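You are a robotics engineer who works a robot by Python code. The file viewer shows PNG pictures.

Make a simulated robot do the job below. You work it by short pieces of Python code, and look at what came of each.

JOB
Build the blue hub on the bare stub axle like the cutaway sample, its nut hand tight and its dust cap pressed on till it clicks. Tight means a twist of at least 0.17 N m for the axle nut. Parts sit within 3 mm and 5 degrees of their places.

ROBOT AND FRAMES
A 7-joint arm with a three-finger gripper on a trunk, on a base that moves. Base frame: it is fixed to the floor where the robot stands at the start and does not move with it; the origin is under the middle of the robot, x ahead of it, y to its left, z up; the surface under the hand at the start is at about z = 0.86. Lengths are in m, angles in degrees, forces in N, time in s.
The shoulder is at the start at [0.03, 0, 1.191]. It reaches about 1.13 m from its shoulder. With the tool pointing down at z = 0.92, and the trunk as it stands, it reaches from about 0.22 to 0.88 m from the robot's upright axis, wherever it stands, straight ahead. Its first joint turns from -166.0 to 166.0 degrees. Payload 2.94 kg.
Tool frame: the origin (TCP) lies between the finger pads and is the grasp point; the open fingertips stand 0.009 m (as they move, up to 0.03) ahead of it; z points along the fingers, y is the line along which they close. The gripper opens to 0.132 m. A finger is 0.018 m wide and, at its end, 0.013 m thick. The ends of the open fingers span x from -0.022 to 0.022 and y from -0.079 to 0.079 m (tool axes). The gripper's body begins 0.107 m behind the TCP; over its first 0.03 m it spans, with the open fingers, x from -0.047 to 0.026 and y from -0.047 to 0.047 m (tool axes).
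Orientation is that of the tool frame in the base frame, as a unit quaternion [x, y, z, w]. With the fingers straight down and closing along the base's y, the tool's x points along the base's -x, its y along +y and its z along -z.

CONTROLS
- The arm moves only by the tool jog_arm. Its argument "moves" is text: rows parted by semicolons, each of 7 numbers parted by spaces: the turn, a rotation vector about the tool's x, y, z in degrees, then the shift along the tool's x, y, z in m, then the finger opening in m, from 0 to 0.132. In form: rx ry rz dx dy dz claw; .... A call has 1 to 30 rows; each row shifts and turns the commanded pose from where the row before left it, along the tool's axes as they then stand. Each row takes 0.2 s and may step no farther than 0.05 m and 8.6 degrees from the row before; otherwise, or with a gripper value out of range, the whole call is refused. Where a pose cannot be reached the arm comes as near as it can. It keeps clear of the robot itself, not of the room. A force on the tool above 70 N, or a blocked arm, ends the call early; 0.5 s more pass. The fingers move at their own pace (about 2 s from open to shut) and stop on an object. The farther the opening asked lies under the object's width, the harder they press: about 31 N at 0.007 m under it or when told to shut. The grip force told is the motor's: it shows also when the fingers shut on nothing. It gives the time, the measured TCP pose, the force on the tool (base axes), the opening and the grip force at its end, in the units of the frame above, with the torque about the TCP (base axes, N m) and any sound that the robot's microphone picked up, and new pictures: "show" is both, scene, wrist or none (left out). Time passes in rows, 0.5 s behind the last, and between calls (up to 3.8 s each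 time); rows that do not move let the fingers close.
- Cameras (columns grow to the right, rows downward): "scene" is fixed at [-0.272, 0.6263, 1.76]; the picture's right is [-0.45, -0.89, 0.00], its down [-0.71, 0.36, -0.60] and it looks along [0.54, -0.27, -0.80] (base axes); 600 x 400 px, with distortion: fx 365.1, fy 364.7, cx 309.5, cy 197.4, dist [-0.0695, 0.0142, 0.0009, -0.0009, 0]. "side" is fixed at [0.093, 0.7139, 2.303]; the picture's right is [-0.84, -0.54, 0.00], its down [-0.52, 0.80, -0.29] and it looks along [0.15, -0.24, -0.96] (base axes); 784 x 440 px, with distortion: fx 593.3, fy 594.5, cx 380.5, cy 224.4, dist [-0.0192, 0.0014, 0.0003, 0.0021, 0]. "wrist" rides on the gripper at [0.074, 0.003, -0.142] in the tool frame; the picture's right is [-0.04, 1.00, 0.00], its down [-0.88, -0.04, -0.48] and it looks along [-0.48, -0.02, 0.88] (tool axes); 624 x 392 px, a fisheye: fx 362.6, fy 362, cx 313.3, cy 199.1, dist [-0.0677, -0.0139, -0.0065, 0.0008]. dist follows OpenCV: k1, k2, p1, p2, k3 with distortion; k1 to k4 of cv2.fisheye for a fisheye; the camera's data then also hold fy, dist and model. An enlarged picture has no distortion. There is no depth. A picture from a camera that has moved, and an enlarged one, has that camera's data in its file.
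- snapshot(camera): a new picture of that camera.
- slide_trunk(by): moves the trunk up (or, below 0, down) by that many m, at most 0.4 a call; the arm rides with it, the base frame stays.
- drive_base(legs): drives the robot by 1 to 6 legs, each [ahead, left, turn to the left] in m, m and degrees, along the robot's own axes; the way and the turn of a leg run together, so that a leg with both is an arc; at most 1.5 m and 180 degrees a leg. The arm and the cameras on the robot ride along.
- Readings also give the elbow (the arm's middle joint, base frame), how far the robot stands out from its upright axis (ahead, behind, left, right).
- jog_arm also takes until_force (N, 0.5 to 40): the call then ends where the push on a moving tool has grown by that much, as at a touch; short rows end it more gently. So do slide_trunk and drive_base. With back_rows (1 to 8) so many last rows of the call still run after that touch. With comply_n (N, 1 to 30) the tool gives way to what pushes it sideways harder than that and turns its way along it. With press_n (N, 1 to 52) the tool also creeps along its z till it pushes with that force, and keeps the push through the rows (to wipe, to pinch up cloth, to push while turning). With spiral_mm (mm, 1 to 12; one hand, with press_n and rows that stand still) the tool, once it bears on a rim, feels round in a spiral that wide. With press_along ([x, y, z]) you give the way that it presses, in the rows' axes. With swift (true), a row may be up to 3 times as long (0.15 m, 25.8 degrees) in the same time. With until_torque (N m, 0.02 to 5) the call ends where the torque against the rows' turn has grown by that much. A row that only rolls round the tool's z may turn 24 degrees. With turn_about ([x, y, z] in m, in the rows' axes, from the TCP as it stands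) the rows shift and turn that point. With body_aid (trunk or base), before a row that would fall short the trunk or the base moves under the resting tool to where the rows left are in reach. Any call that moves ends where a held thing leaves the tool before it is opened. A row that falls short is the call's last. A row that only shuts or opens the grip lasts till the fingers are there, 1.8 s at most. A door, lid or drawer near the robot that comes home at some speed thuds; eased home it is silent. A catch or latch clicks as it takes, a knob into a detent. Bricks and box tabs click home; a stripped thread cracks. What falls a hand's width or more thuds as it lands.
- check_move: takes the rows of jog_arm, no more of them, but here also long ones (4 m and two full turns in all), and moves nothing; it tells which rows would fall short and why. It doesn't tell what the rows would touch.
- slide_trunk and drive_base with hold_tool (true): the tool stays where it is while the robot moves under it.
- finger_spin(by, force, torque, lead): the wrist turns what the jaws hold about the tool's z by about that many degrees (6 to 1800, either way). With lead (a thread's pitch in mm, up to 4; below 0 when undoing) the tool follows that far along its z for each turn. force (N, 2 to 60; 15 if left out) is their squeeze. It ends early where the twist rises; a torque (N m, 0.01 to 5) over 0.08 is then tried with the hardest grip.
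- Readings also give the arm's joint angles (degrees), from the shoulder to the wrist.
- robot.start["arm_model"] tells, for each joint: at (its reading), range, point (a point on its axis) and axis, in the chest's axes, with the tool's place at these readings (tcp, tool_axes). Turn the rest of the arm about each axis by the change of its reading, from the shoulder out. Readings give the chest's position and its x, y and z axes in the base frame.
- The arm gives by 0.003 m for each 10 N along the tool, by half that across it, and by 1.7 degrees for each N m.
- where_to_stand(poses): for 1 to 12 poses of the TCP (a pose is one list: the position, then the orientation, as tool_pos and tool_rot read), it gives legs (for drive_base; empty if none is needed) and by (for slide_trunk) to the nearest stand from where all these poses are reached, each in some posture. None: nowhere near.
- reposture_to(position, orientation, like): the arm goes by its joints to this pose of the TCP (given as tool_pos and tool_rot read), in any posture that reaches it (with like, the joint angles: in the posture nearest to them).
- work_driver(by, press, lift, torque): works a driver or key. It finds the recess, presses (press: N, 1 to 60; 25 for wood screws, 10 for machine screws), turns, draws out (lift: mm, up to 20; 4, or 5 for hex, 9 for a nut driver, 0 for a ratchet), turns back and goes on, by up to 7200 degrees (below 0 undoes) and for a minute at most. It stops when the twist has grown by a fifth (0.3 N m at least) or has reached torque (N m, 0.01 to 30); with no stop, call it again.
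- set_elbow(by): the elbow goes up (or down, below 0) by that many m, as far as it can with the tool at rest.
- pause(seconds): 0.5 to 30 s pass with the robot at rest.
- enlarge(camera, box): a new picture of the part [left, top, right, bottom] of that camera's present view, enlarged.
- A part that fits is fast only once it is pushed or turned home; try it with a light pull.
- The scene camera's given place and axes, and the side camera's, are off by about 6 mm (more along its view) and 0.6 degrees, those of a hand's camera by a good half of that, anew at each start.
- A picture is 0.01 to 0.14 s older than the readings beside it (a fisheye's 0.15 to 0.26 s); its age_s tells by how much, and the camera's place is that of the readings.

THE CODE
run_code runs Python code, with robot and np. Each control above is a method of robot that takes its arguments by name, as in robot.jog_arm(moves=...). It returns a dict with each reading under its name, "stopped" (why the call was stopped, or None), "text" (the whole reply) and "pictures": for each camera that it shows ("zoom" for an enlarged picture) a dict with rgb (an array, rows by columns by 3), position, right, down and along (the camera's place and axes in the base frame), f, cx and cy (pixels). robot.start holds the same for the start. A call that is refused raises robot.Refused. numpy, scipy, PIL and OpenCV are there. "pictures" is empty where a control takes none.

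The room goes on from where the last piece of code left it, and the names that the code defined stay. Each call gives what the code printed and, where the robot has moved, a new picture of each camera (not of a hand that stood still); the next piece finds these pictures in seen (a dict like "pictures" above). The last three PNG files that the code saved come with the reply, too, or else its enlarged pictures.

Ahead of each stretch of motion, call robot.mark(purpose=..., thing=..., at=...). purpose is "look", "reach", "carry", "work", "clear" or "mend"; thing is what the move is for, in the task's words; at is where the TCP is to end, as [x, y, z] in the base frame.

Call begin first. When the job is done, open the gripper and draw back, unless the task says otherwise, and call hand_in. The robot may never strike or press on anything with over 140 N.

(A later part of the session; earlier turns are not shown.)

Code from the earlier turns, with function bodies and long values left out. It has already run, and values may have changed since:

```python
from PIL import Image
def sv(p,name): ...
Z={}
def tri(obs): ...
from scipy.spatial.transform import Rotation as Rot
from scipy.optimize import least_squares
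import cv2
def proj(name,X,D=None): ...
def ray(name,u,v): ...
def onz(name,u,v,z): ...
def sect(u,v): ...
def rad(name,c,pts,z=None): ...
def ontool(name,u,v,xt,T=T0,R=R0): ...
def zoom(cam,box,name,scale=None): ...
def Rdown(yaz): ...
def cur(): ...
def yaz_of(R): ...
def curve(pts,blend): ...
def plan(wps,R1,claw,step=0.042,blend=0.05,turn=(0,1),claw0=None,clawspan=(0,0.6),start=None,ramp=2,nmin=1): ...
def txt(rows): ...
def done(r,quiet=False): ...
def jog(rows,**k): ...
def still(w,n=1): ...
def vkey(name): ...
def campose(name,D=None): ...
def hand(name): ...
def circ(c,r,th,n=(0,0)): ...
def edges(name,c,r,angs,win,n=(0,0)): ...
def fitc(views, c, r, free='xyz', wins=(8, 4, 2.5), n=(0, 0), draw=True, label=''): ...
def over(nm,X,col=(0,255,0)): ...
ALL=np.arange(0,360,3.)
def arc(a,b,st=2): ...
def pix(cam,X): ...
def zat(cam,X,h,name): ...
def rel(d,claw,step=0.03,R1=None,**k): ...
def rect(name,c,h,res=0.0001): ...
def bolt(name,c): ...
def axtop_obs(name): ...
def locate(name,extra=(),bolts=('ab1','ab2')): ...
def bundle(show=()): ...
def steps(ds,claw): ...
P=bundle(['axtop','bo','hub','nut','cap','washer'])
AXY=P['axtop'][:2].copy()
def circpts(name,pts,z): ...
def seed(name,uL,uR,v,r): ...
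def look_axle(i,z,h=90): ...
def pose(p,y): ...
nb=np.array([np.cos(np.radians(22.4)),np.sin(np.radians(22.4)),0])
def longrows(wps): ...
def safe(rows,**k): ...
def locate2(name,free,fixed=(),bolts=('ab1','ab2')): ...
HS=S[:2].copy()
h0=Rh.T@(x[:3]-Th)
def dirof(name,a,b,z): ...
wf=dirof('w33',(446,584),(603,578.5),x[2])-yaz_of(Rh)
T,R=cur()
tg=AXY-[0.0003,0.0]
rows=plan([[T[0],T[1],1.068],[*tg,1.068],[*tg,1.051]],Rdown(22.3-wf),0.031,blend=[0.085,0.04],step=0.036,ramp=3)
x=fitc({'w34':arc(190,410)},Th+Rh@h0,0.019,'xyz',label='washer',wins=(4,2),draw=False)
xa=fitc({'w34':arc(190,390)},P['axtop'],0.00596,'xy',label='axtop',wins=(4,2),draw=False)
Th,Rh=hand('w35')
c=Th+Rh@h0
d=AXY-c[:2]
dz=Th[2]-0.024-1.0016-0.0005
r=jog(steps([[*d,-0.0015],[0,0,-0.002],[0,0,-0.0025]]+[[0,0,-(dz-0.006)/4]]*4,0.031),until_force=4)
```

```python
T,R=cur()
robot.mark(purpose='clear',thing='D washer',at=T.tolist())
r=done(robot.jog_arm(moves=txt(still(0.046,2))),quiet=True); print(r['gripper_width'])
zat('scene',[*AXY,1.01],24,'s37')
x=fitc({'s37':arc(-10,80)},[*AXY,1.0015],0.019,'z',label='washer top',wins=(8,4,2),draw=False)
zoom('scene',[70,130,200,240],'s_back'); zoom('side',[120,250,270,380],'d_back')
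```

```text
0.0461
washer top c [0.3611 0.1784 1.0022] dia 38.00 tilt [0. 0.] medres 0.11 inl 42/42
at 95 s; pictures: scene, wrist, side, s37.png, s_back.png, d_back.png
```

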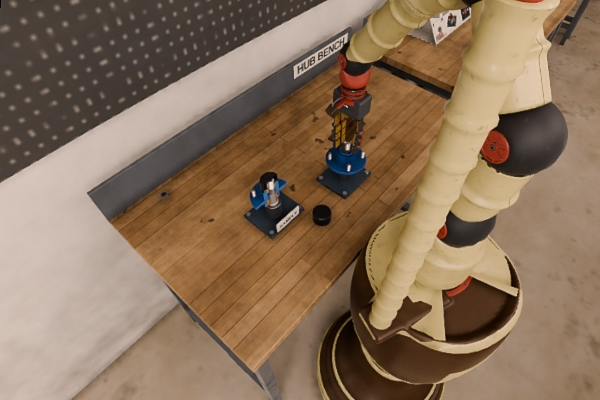

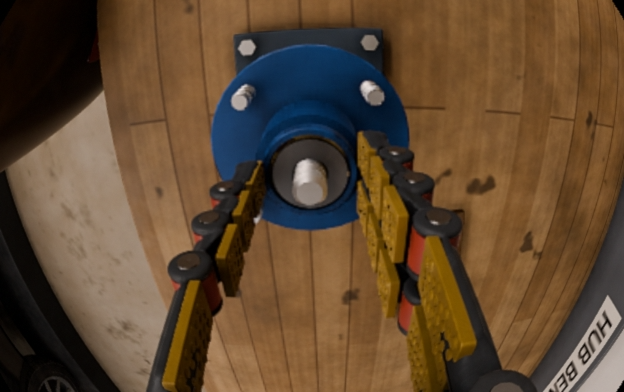

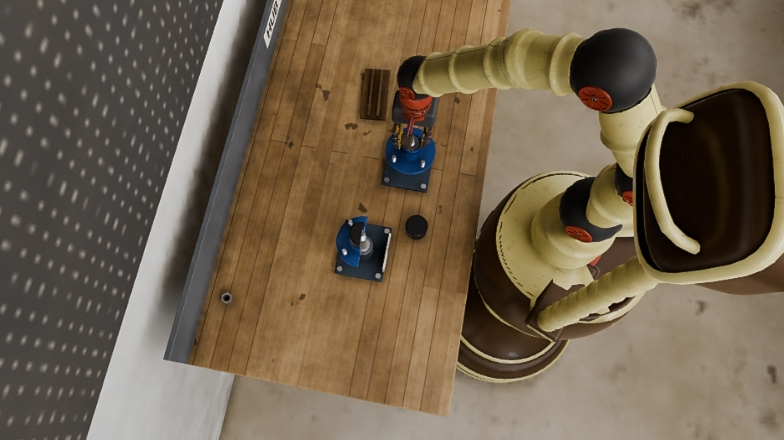

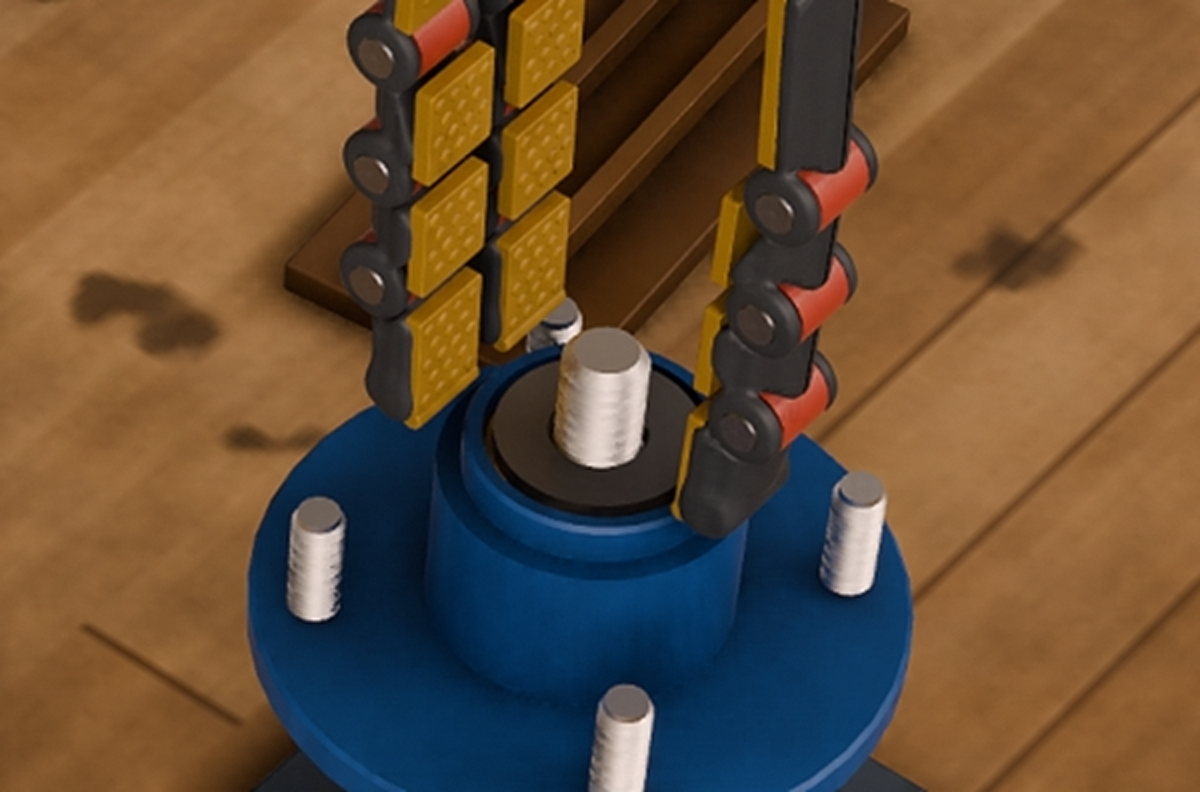

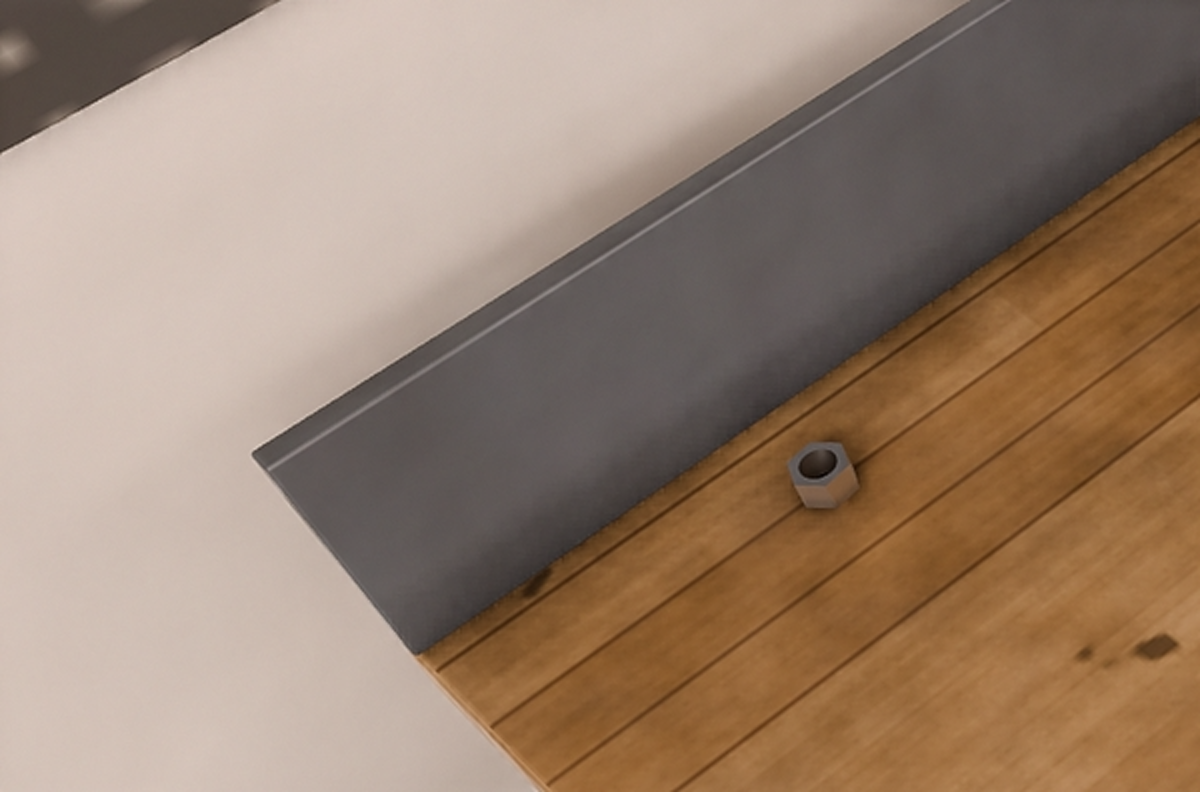

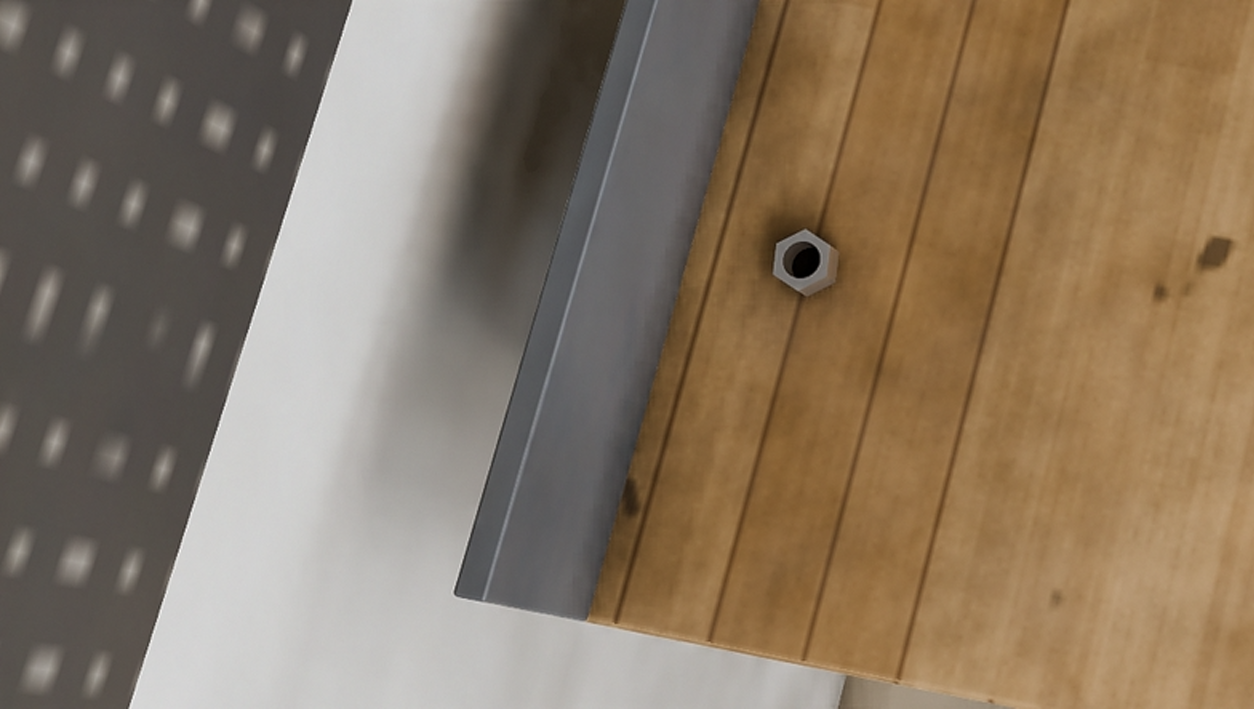

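```python
a=tri([('s_back',268,469),('d_back',484,599)]); b=tri([('s_back',416,655),('d_back',588,619)]); n_=tri([('s_back',817,463),('d_back',801,259)])
print(a,a[0]@nb); print(b,b[0]@nb); print(n_,n_[0]@nb)
for y in (30,90):
    Q=Rdown(y)
    for nm,pts in dict(finger=[[sx*0.0235,0.020+0.0215,0] for sx in(-1,1)],body=[[x_,sy*0.047,0] for x_ in(-0.047,0.026) for sy in (-1,1)]).items():
        print(y,nm,'gap',(b[0]-n_[0])@nb-max((Q@np.array(p))@nb for p in pts))
```

```text
(array([0.5266, 0.894 , 0.9962]), [np.float64(0.1), np.float64(0.1)]) 0.827518822505574
(array([0.5252, 0.8933, 0.8699]), [np.float64(0.3), np.float64(0.3)]) 0.8259493237884006
(array([0.5398, 0.7175, 0.8841]), [np.float64(0.1), np.float64(0.1)]) 0.7724643498400654
30 finger gap 0.009241503856853753
30 body gap 0.000681793214427899
90 finger gap 0.015943721539909375
90 body gap -0.007878997319906489
at 95 s; pictures: none, as the robot has not moved
```

```python
T,R=cur(); NT=np.array([0.5397,0.7174,0.8834]); h=NT-nb*0.008
rows=plan([[T[0],T[1],1.072],[h[0],h[1],1.055],[h[0],h[1],0.93]],Rdown(30.3),0.040,blend=[0.025,0.10],step=0.046,ramp=2,claw0=0.046,clawspan=(0.25,1))
robot.mark(purpose='reach',thing='axle nut',at=[NT[0],NT[1],0.893])
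r=safe(rows)
zat('scene',NT+[0,0,0.06],45,'s38'); zat('wrist',NT,70,'w38')
print(hand('w38')[0],proj('w38',NT))
```

```text
time_s: 99.7
tool_pos: [0.5337, 0.7158, 0.9328]
tool_rot: [0.501, 0.865, 0.0, -0.001]
wrist_force: [0.1, -0.2, -0.2]
moment: [0.0, -0.03, 0.0]
gripper_width: 0.0402
grip_force: 0.1
joint angles: [-42.1, 53.5, 15.9, 48.4, 0.0, 61.8, 102.1]
elbow: [0.2405, 0.4503, 1.3627]
joints allow a turn about the tool's z of: [70.0, -270.0]
trunk travel left (down, up): [-0.254, 0.286]
robot x, y, heading: [-0.0849, 0.1823, 0.3]
stands out: [0.685, 0.299, 0.624, 0.27]
chest position: [-0.0818, 0.1877, 1.1892]
chest axes: [[1.0, -0.0002, -0.0054], [0.0001, 1.0, -0.0053], [0.0054, 0.0053, 1.0]]
yaz 29.84 tilt [-0.0992  0.0575]
[0.5344 0.7167 0.9339] [495.2567 514.5379]
at 100 s; pictures: scene, wrist, side, s38.png, w38.png
```

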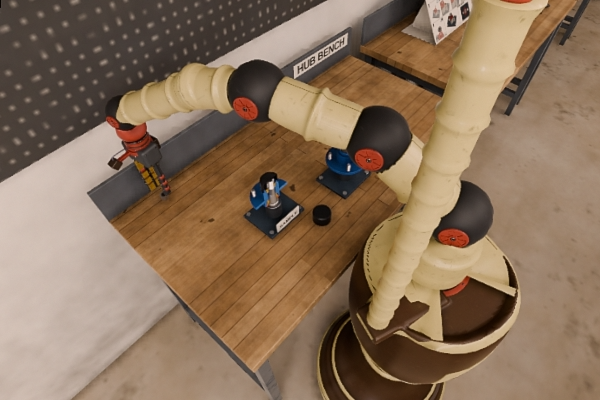

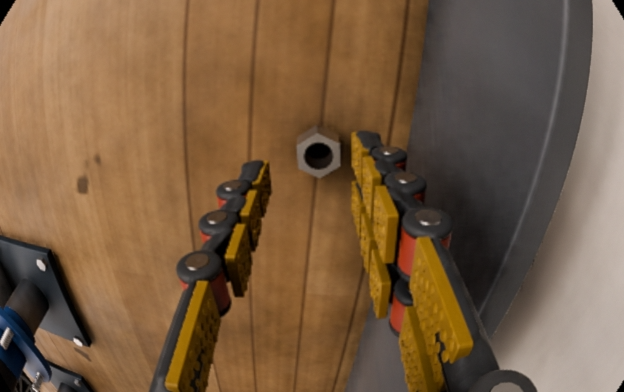

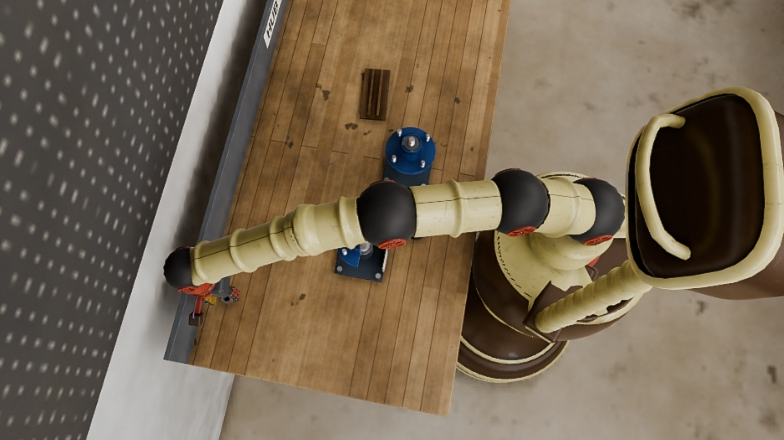

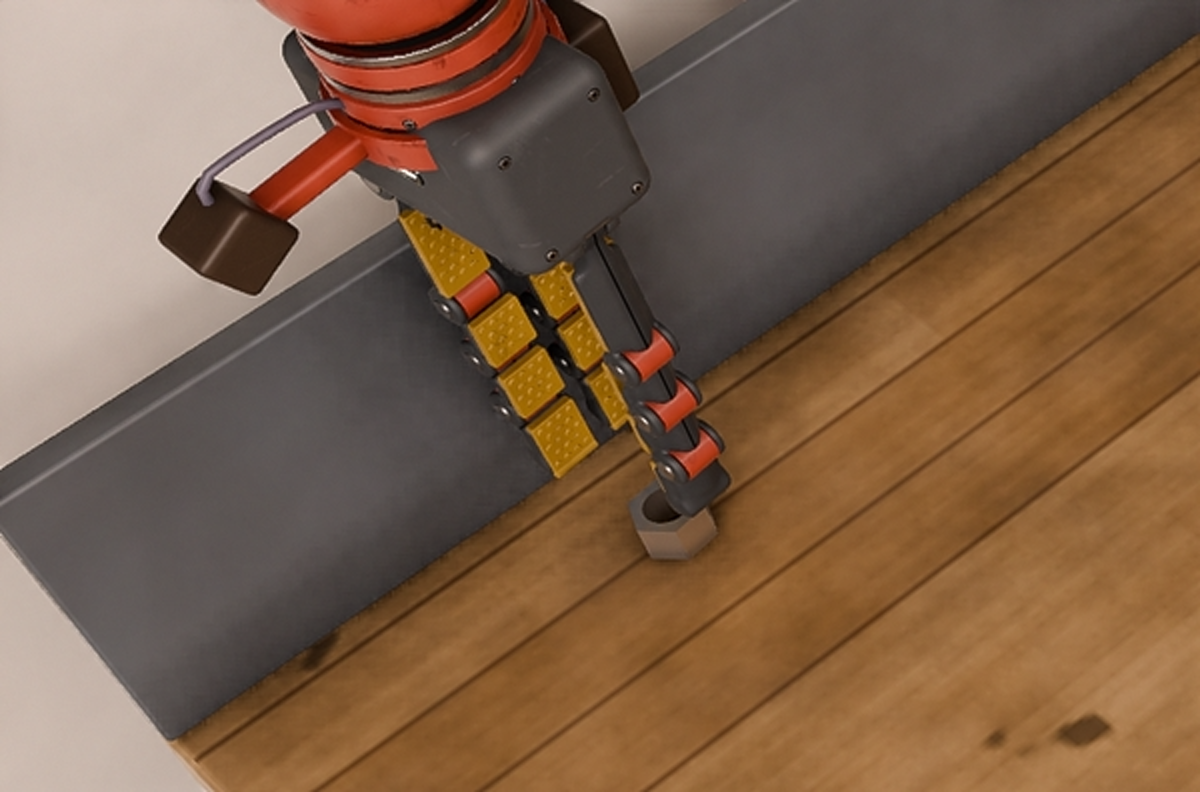

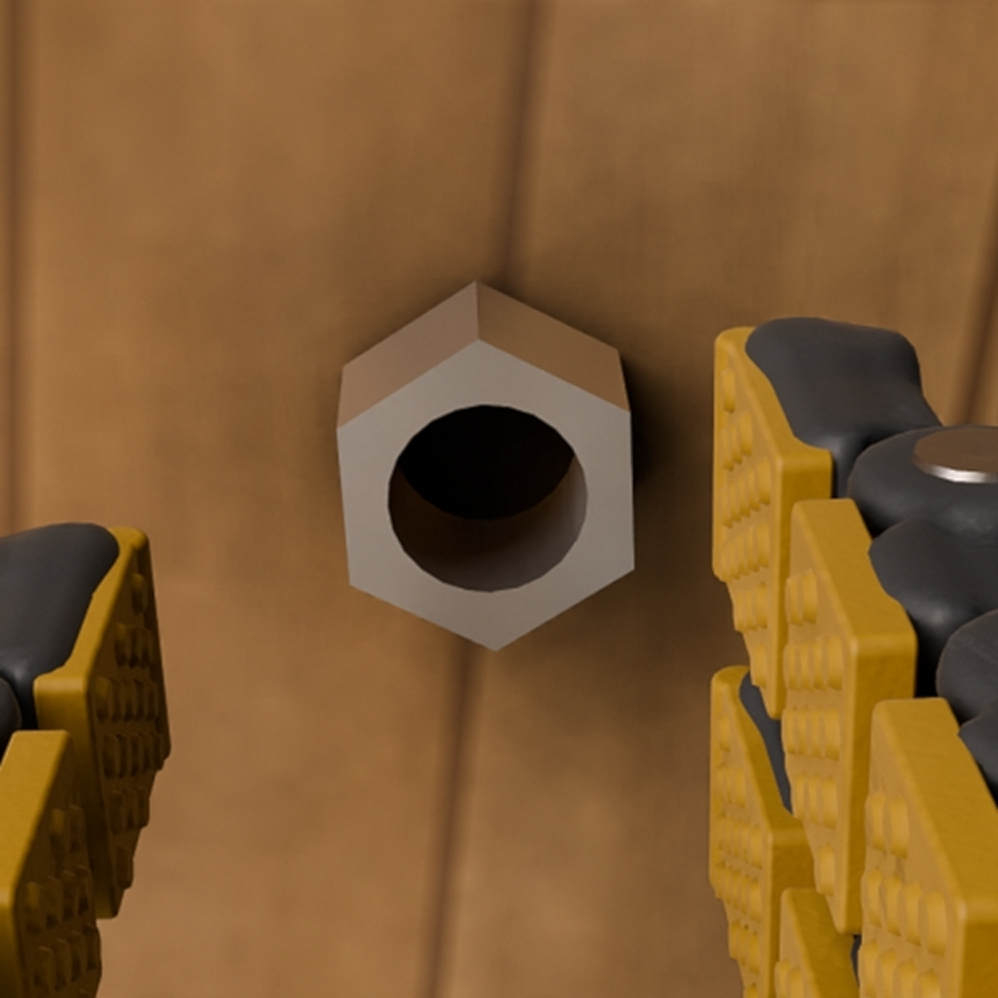

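```python
def hexfit(name,pts,c0,a0,tilt=False):
    # pts: top corners, clockwise in the picture, None where hidden; a0: azimuth of the first
    idx=[i for i,p in enumerate(pts) if p]; uv=np.array([pts[i] for i in idx],float)
    def res(q): return (proj(name,circ(q[:3],0.013856,np.radians(q[3]-60*np.array(idx)),q[4:] if tilt else (0,0)))-uv).ravel()
    s=least_squares(res,[*c0,a0]+([0,0] if tilt else []),x_scale=[1e-3]*3+[1]+([.01,.01] if tilt else [])); print('hex',s.x,abs(s.fun).max().round(1)); return s.x
Th,Rh=hand('w38')
q=hexfit('w38',[(479,339),(630,411),(634,568),(496,650),(350,584),(337,428)],NT,120)
x=fitc({'w38':ALL},q[:3],0.008,'xyr',label='nut hole',wins=(6,4,2),draw=False); RN=x[3]
h=Rh.T@(q[:3]-Th); print(h,q[3]-90-yaz_of(Rh))
T,R=cur(); e=R@[h[0],h[1]-0.0002,0]
r=safe(plan([T+e+[0,0,-0.015],T+e+[0,0,-(h[2]-0.0122)]],R@Rot.from_rotvec([0,0,-np.radians(q[3]-90-yaz_of(Rh))]).as_matrix(),0.040,step=0.014,blend=0.01))
zat('wrist',NT,70,'w39'); Th,Rh=hand('w39')
x=fitc({'w39':ALL},Th+Rh@[0,0,0.0122],RN,'xyz',label='nut hole',wins=(22,12,6,3,2)); print(Rh.T@(x[:3]-Th))
```

```text
hex [  0.5383   0.7187   0.8846 120.8985] 0.8
nut hole c [0.5383 0.7186 0.8846] dia 16.48 tilt [0. 0.] medres 0.19 inl 120/120
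[0.     0.0044 0.0493] 0.8195880696199502
time_s: 100.9
tool_pos: [0.537, 0.7174, 0.8942]
tool_rot: [0.493, 0.87, -0.002, 0.004]
wrist_force: [0.6, -0.3, -0.2]
moment: [0.01, 0.0, 0.0]
gripper_width: 0.0402
grip_force: 0.1
joint angles: [-42.1, 56.7, 16.3, 46.9, -0.5, 59.7, 101.4]
elbow: [0.2493, 0.4592, 1.3376]
joints allow a turn about the tool's z of: [70.0, -270.0]
trunk travel left (down, up): [-0.254, 0.286]
robot x, y, heading: [-0.0849, 0.1822, 0.3]
stands out: [0.687, 0.299, 0.625, 0.27]
chest position: [-0.0816, 0.1877, 1.1892]
chest axes: [[1.0, -0.0002, -0.0055], [0.0001, 1.0, -0.0054], [0.0055, 0.0054, 1.0]]
yaz 30.92 tilt [ 0.2858 -0.4254]
nut hole c [0.5401 0.7193 0.884 ] dia 16.48 tilt [0. 0.] medres 0.21 inl 120/120
[0.001  0.0019 0.0117]
at 101 s; pictures: scene, wrist, side, w39.png
```

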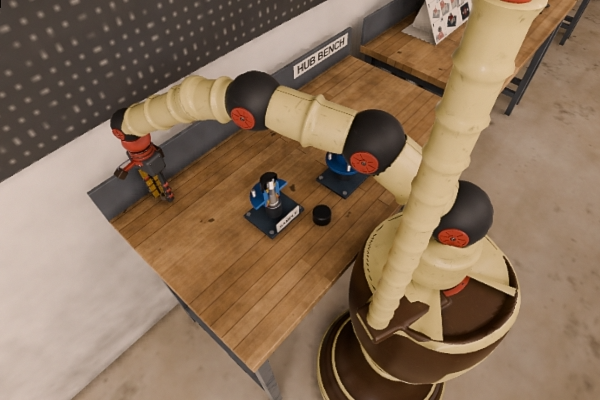

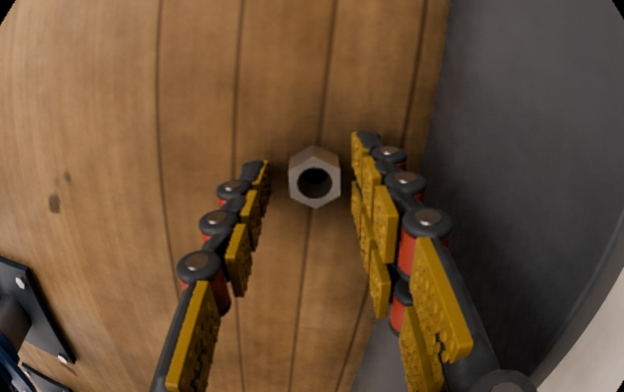

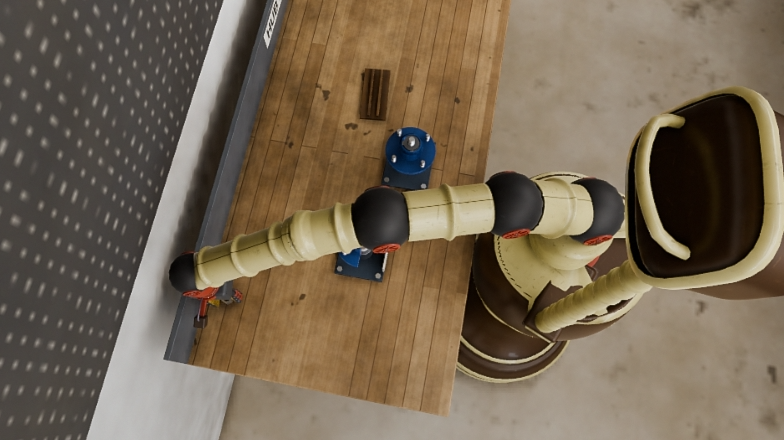

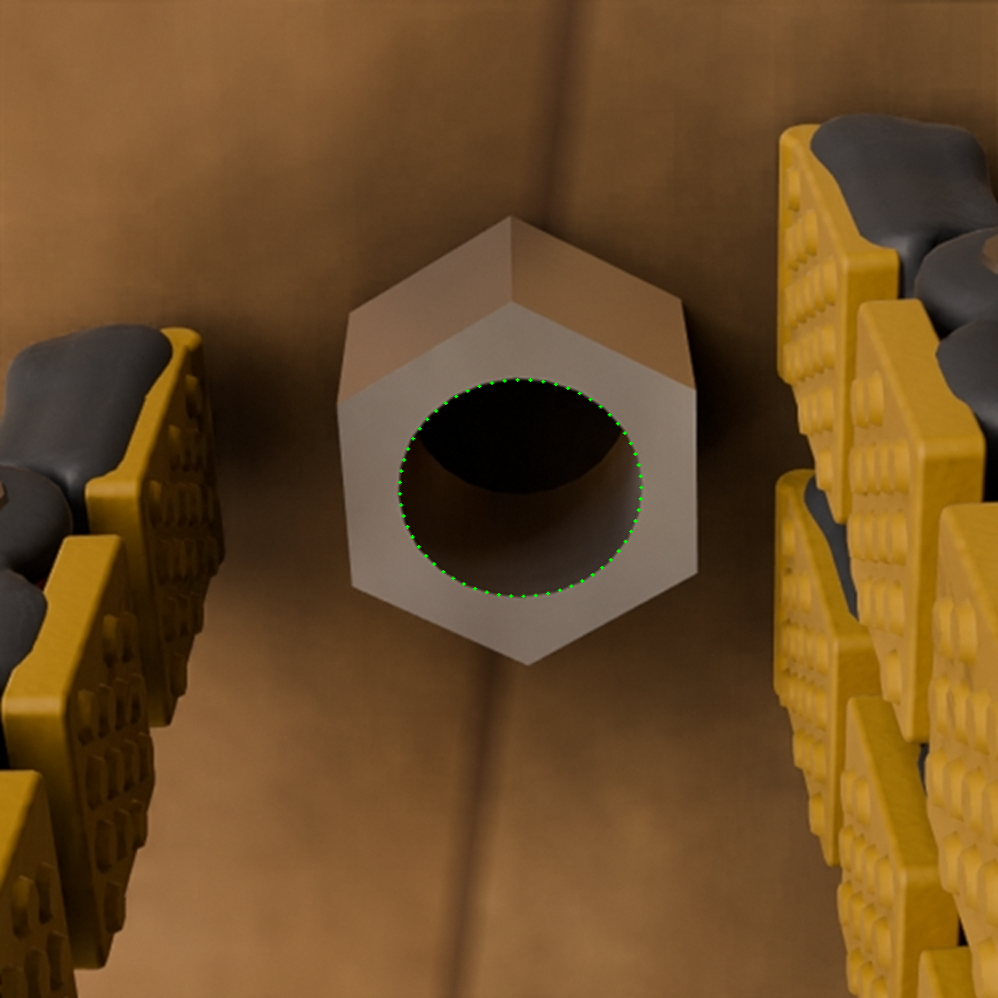

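```python
r=jog([[0,0,0,0.0009,0.0014,0,0.040]]+still(0.016,2))
zat('wrist',NT,70,'w40'); Th,Rh=hand('w40')
x=fitc({'w40':ALL},Th+Rh@[0,0,0.0117],RN,'xyz',label='nut hole',wins=(22,12,6,3,2)); h0=Rh.T@(x[:3]-Th); print(h0)
```

```text
time_s: 102.8
tool_pos: [0.5383, 0.7182, 0.8936]
tool_rot: [0.493, 0.87, 0.0, 0.003]
wrist_force: [-1.2, -0.2, 0.0]
mean force: [-0.09, -0.09, 0.35]
moment: [0.0, 0.0, -0.01]
gripper_width: 0.0241
grip_force: 30.7
joint angles: [-42.1, 56.7, 16.3, 46.9, -0.3, 59.4, 101.4]
elbow: [0.2474, 0.4594, 1.3381]
joints allow a turn about the tool's z of: [70.0, -270.0]
trunk travel left (down, up): [-0.254, 0.286]
robot x, y, heading: [-0.0849, 0.1822, 0.3]
stands out: [0.687, 0.299, 0.626, 0.27]
chest position: [-0.0817, 0.1878, 1.1892]
chest axes: [[1.0, -0.0002, -0.0055], [0.0001, 1.0, -0.0054], [0.0055, 0.0054, 1.0]]
yaz 30.92 tilt [ 0.2991 -0.1695]
nut hole c [0.5396 0.717  0.8843] dia 16.48 tilt [0. 0.] medres 0.21 inl 120/120
[-0.0007  0.0001  0.0112]
at 103 s; pictures: scene, wrist, side, w40.png
```

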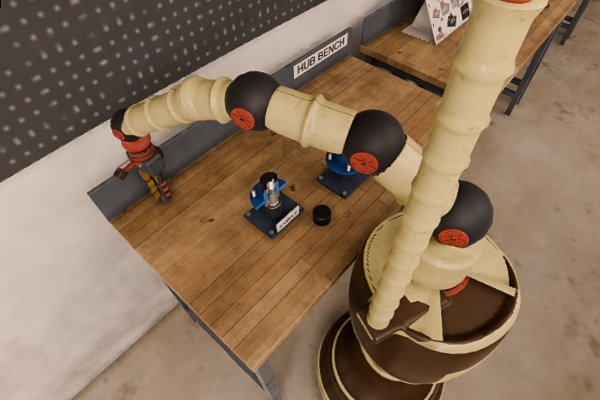

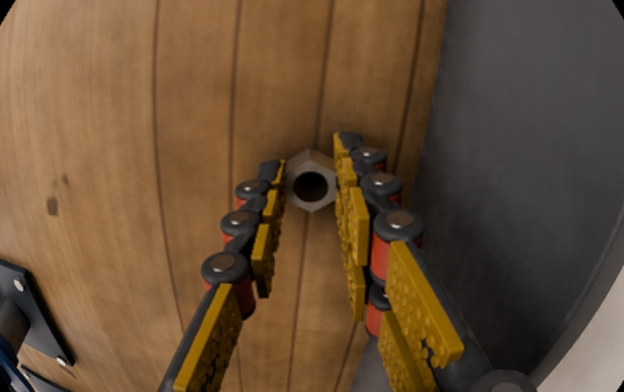

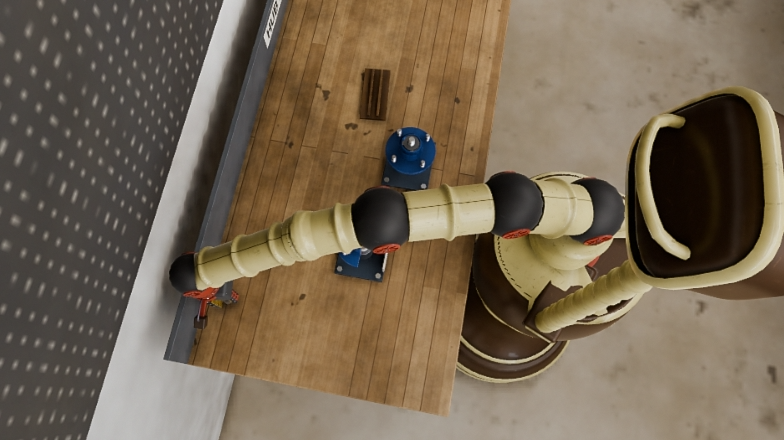

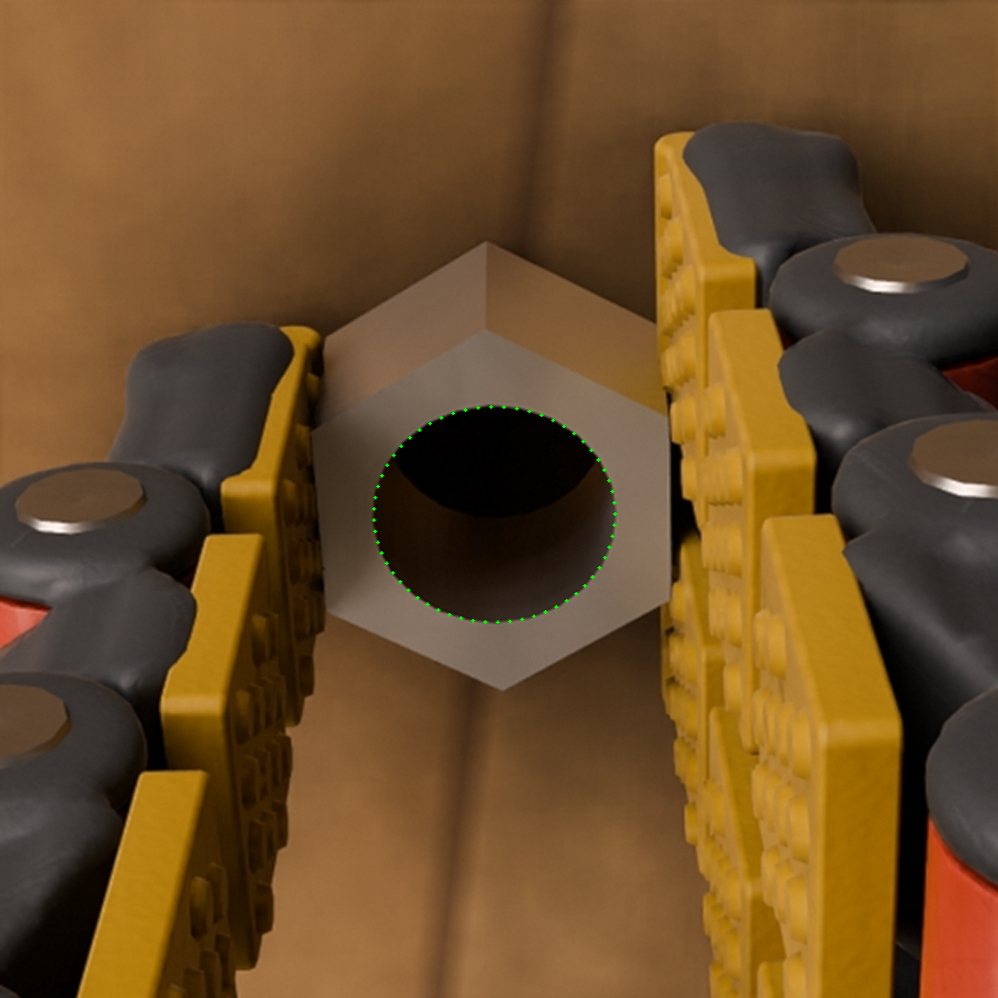

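```python
T,R=cur(); tg=AXY-[0.0008,0.0]
robot.mark(purpose='carry',thing='axle nut',at=[*AXY,1.045])
up=T-nb*0.012; 
rows=plan([[up[0],up[1],1.06],[*tg,1.082],[*tg,1.059]],Rdown(206),0.016,blend=[0.12,0.05],step=0.042,ramp=2,turn=(0.09,0.99))
print(len(rows)); r=safe(rows)
P['ab4']=P['ab1']+P['ab3']-P['ab2']
if not r['stopped']:
    zat('side',[*AXY,1.03],30,'d41'); zoom('wrist',[205,0,425,220],'w41b'); zat('scene',[*AXY,1.03],28,'s41'); zat('wrist',[*AXY,1.04],70,'w41')
    Th,Rh=hand('w41')
    x=fitc({'w41':ALL},Th+Rh@h0,RN,'xyz',label='nut',wins=(8,4,2)); print(Rh.T@(x[:3]-Th),Th)
```

```text
26
time_s: 109.3
tool_pos: [0.3619, 0.1769, 1.0584]
tool_rot: [0.849, -0.528, -0.003, 0.0]
wrist_force: [0.2, 0.6, 0.0]
moment: [-0.02, 0.06, 0.01]
gripper_width: 0.0241
grip_force: 30.5
joint angles: [1.1, -8.3, 33.1, 111.1, 0.4, 44.1, -117.7]
elbow: [0.0399, 0.1812, 1.5964]
joints allow a turn about the tool's z of: [290.0, -50.0]
trunk travel left (down, up): [-0.254, 0.286]
robot x, y, heading: [-0.0849, 0.1822, 0.3]
stands out: [0.503, 0.299, 0.305, 0.27]
chest position: [-0.0842, 0.1824, 1.1898]
chest axes: [[1.0, -0.0001, -0.0031], [0.0001, 1.0, -0.0009], [0.0031, 0.0009, 1.0]]
yaz -153.76 tilt [-0.292   0.1816]
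nut c [0.361  0.1786 1.0502] dia 16.48 tilt [0. 0.] medres 0.20 inl 119/119
[-0.0004  0.      0.0108] [0.3612 0.1781 1.061 ]
at 109 s; pictures: scene, wrist, side, w41b.png, s41.png, w41.png
```

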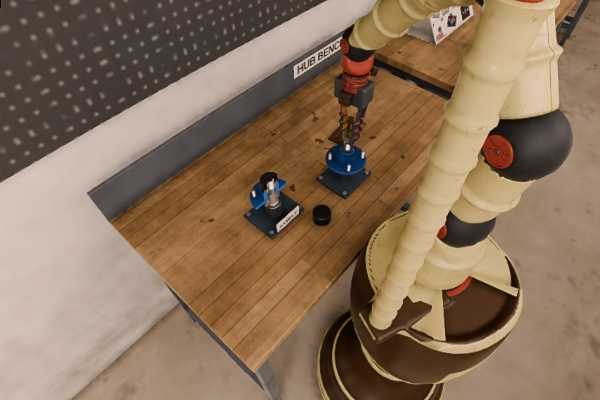

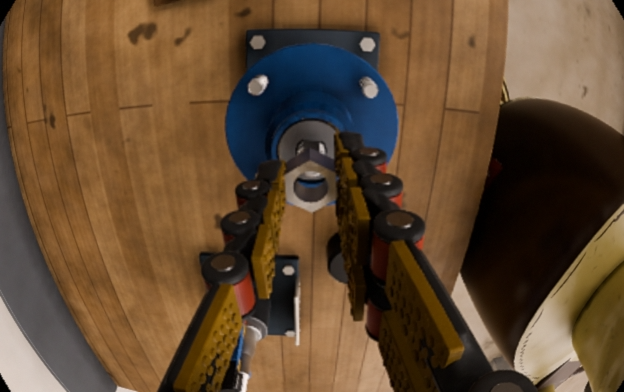

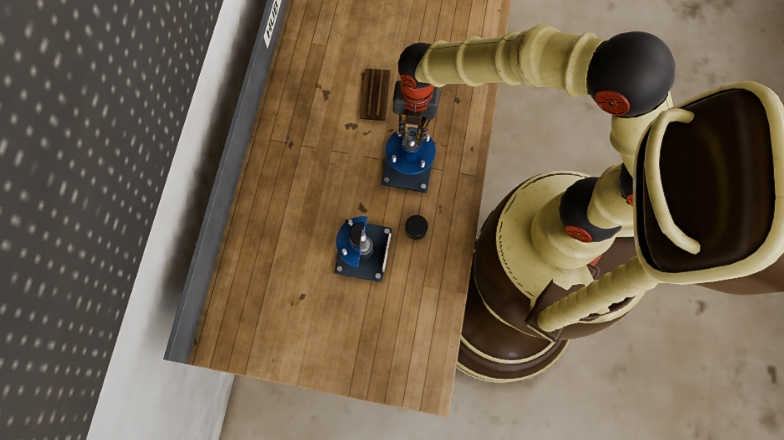

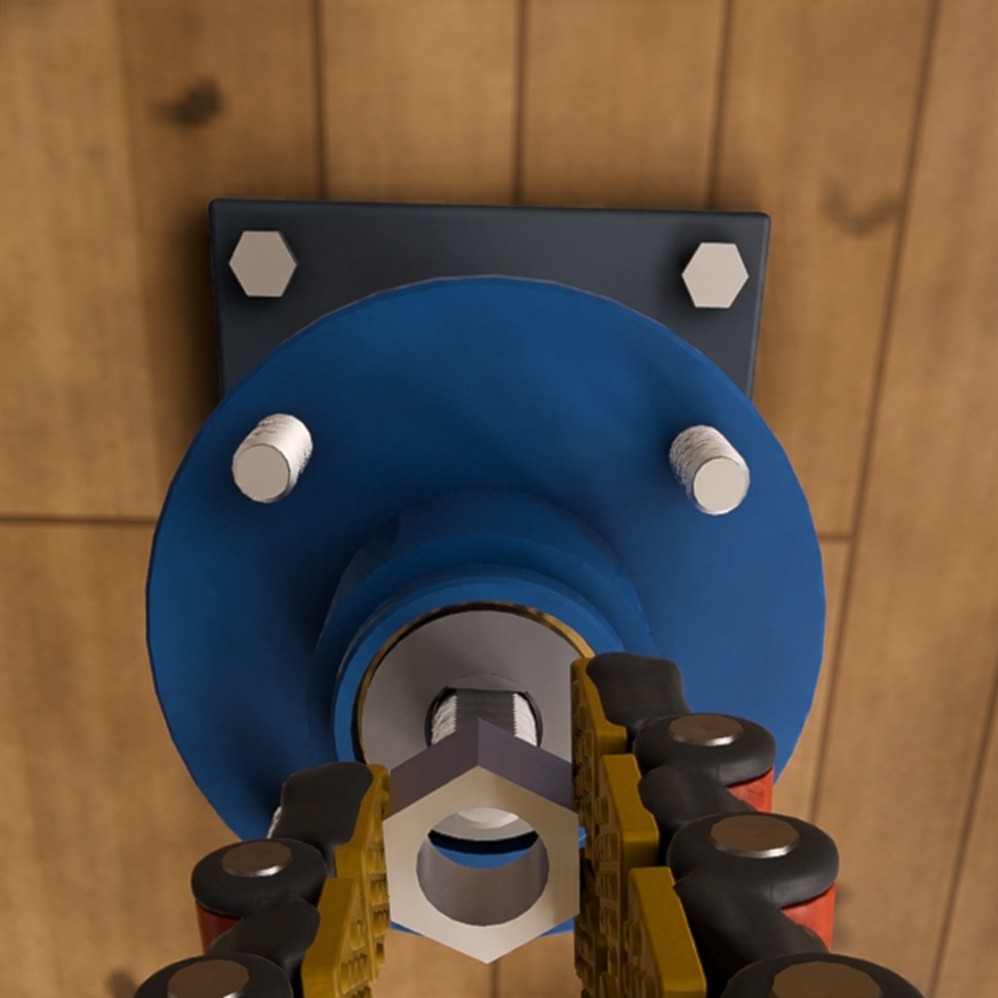

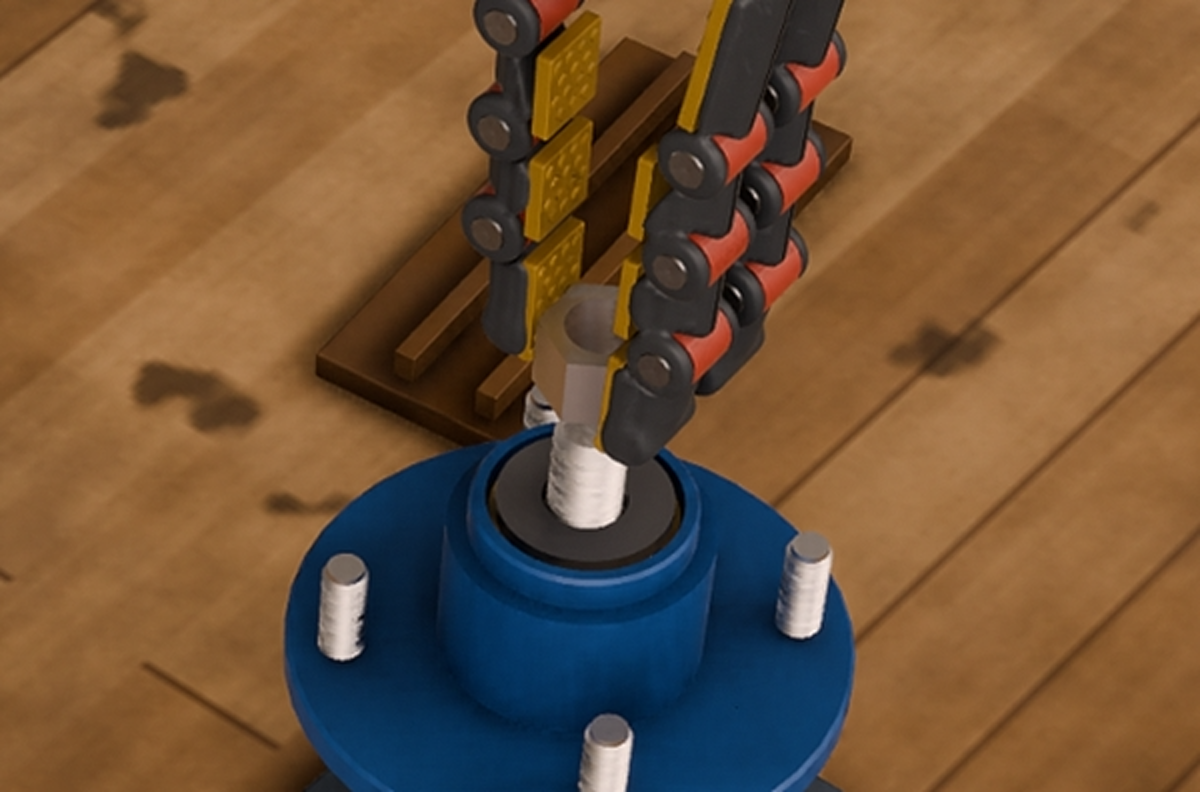

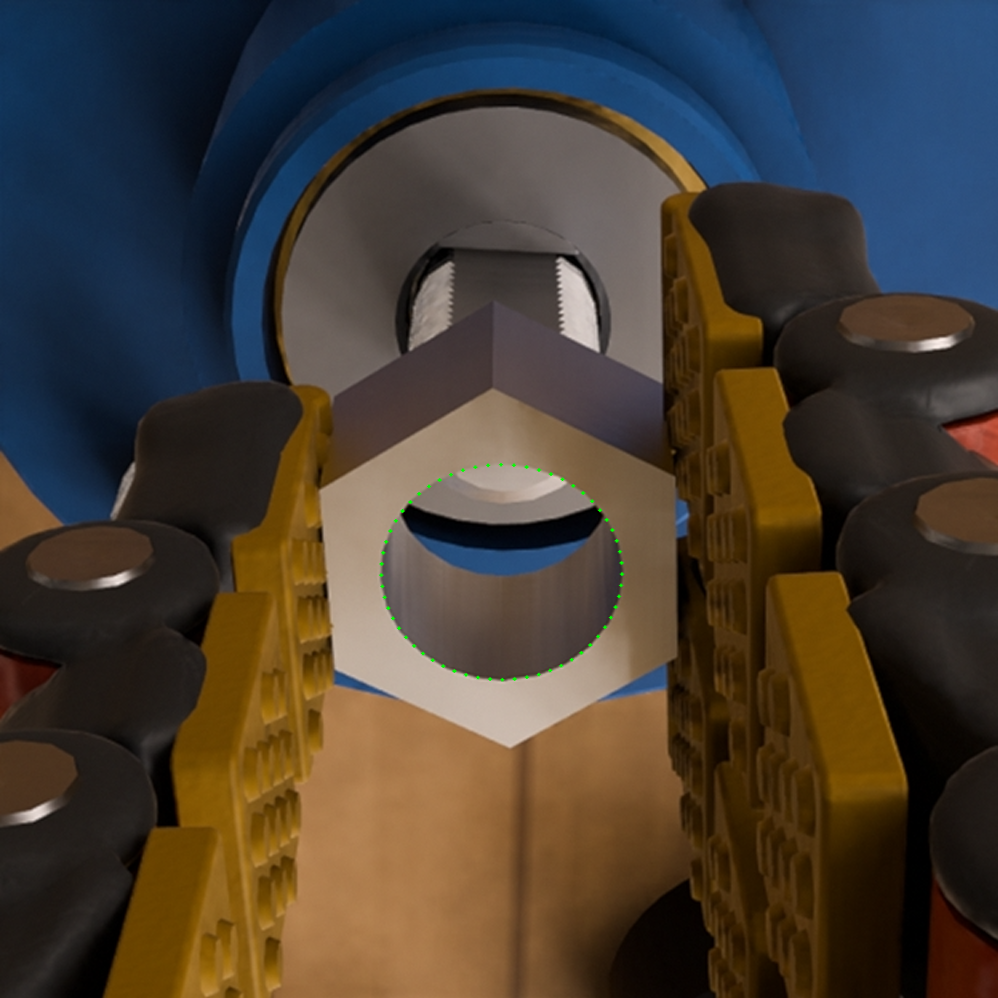

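```python
S=locate2('w41b',[[('s26a',580,263),('d26a',527,229),('w41b',262,472)],[('s26a',784,382),('d26a',769,271),('w41b',719,486)]],bolts=('ab3','ab4'))
print(S); HS2=S.copy()
Th,Rh=hand('w41'); print(Th,np.degrees(Rh[:2,2]))
q=hexfit('w41',[(494,389),(677,473),(678,657),(510,748),(335,671),(320,491)],Th+Rh@h0,296,tilt=True); print(np.degrees(q[4:]))
x=fitc({'w41':ALL},q[:3],RN,'xyz',label='nut',wins=(4,2),draw=False)
x2=fitc({'w41':ALL,'s41':arc(-30,120),'d41':ALL},q[:3],RN,'xyz',label='nut multi',wins=(4,2),draw=False)
xa=fitc({'w41':arc(85,150,1)},P['axtop'],0.00596,'xy',label='axtop',wins=(5,3,2),draw=False)
over('d41',circ(x2[:3],RN,np.radians(np.arange(0,360,15.))))
# rectify the axle's flat
zat('wrist',[*AXY,1.008],35,'w41c')
ub=np.array([np.cos(np.radians(112.4)),np.sin(np.radians(112.4)),0])
gz=np.arange(1.022,1.000,-0.00003); gx=np.arange(-0.01,0.01,0.00003)
X=np.r_[AXY,0]-ub*0.0062+gx[None,:,None]*nb+gz[:,None,None]*np.array([0,0,1.])
uv=((proj('w41c',X)+.5)/1.6-.5).astype(np.float32); Image.fromarray(cv2.remap(Z['w41c']['rgb'],uv[...,0],uv[...,1],cv2.INTER_CUBIC)).save('flat.png')
```

```text
view [-0.2795 -0.6649 -0.4303] [-0.0026  0.0424  0.0282] [ 0.3  0.2  0.3  0.1  0.3 -0.1  0.6  0.4 -0.5 -0.  -0.1 -1.1  0.3  1.2 -0.  -0.3]
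[[0.4067 0.1594 0.9847]
 [0.3413 0.1327 0.9851]]
[0.3617 0.1774 1.061 ] [-0.3303  0.5036]
hex [  0.3613   0.178    1.0501 295.9655  -0.0202  -0.0082] 2.1
[-1.16   -0.4715]
nut c [0.3614 0.1779 1.0503] dia 16.48 tilt [0. 0.] medres 0.20 inl 119/119
nut multi c [0.3614 0.1781 1.0499] dia 16.48 tilt [0. 0.] medres 0.43 inl 275/302
axtop c [0.3609 0.1786 1.0221] dia 11.92 tilt [0. 0.] medres 0.21 inl 64/65
at 109 s; pictures: d41.png, w41c.png, flat.png
```

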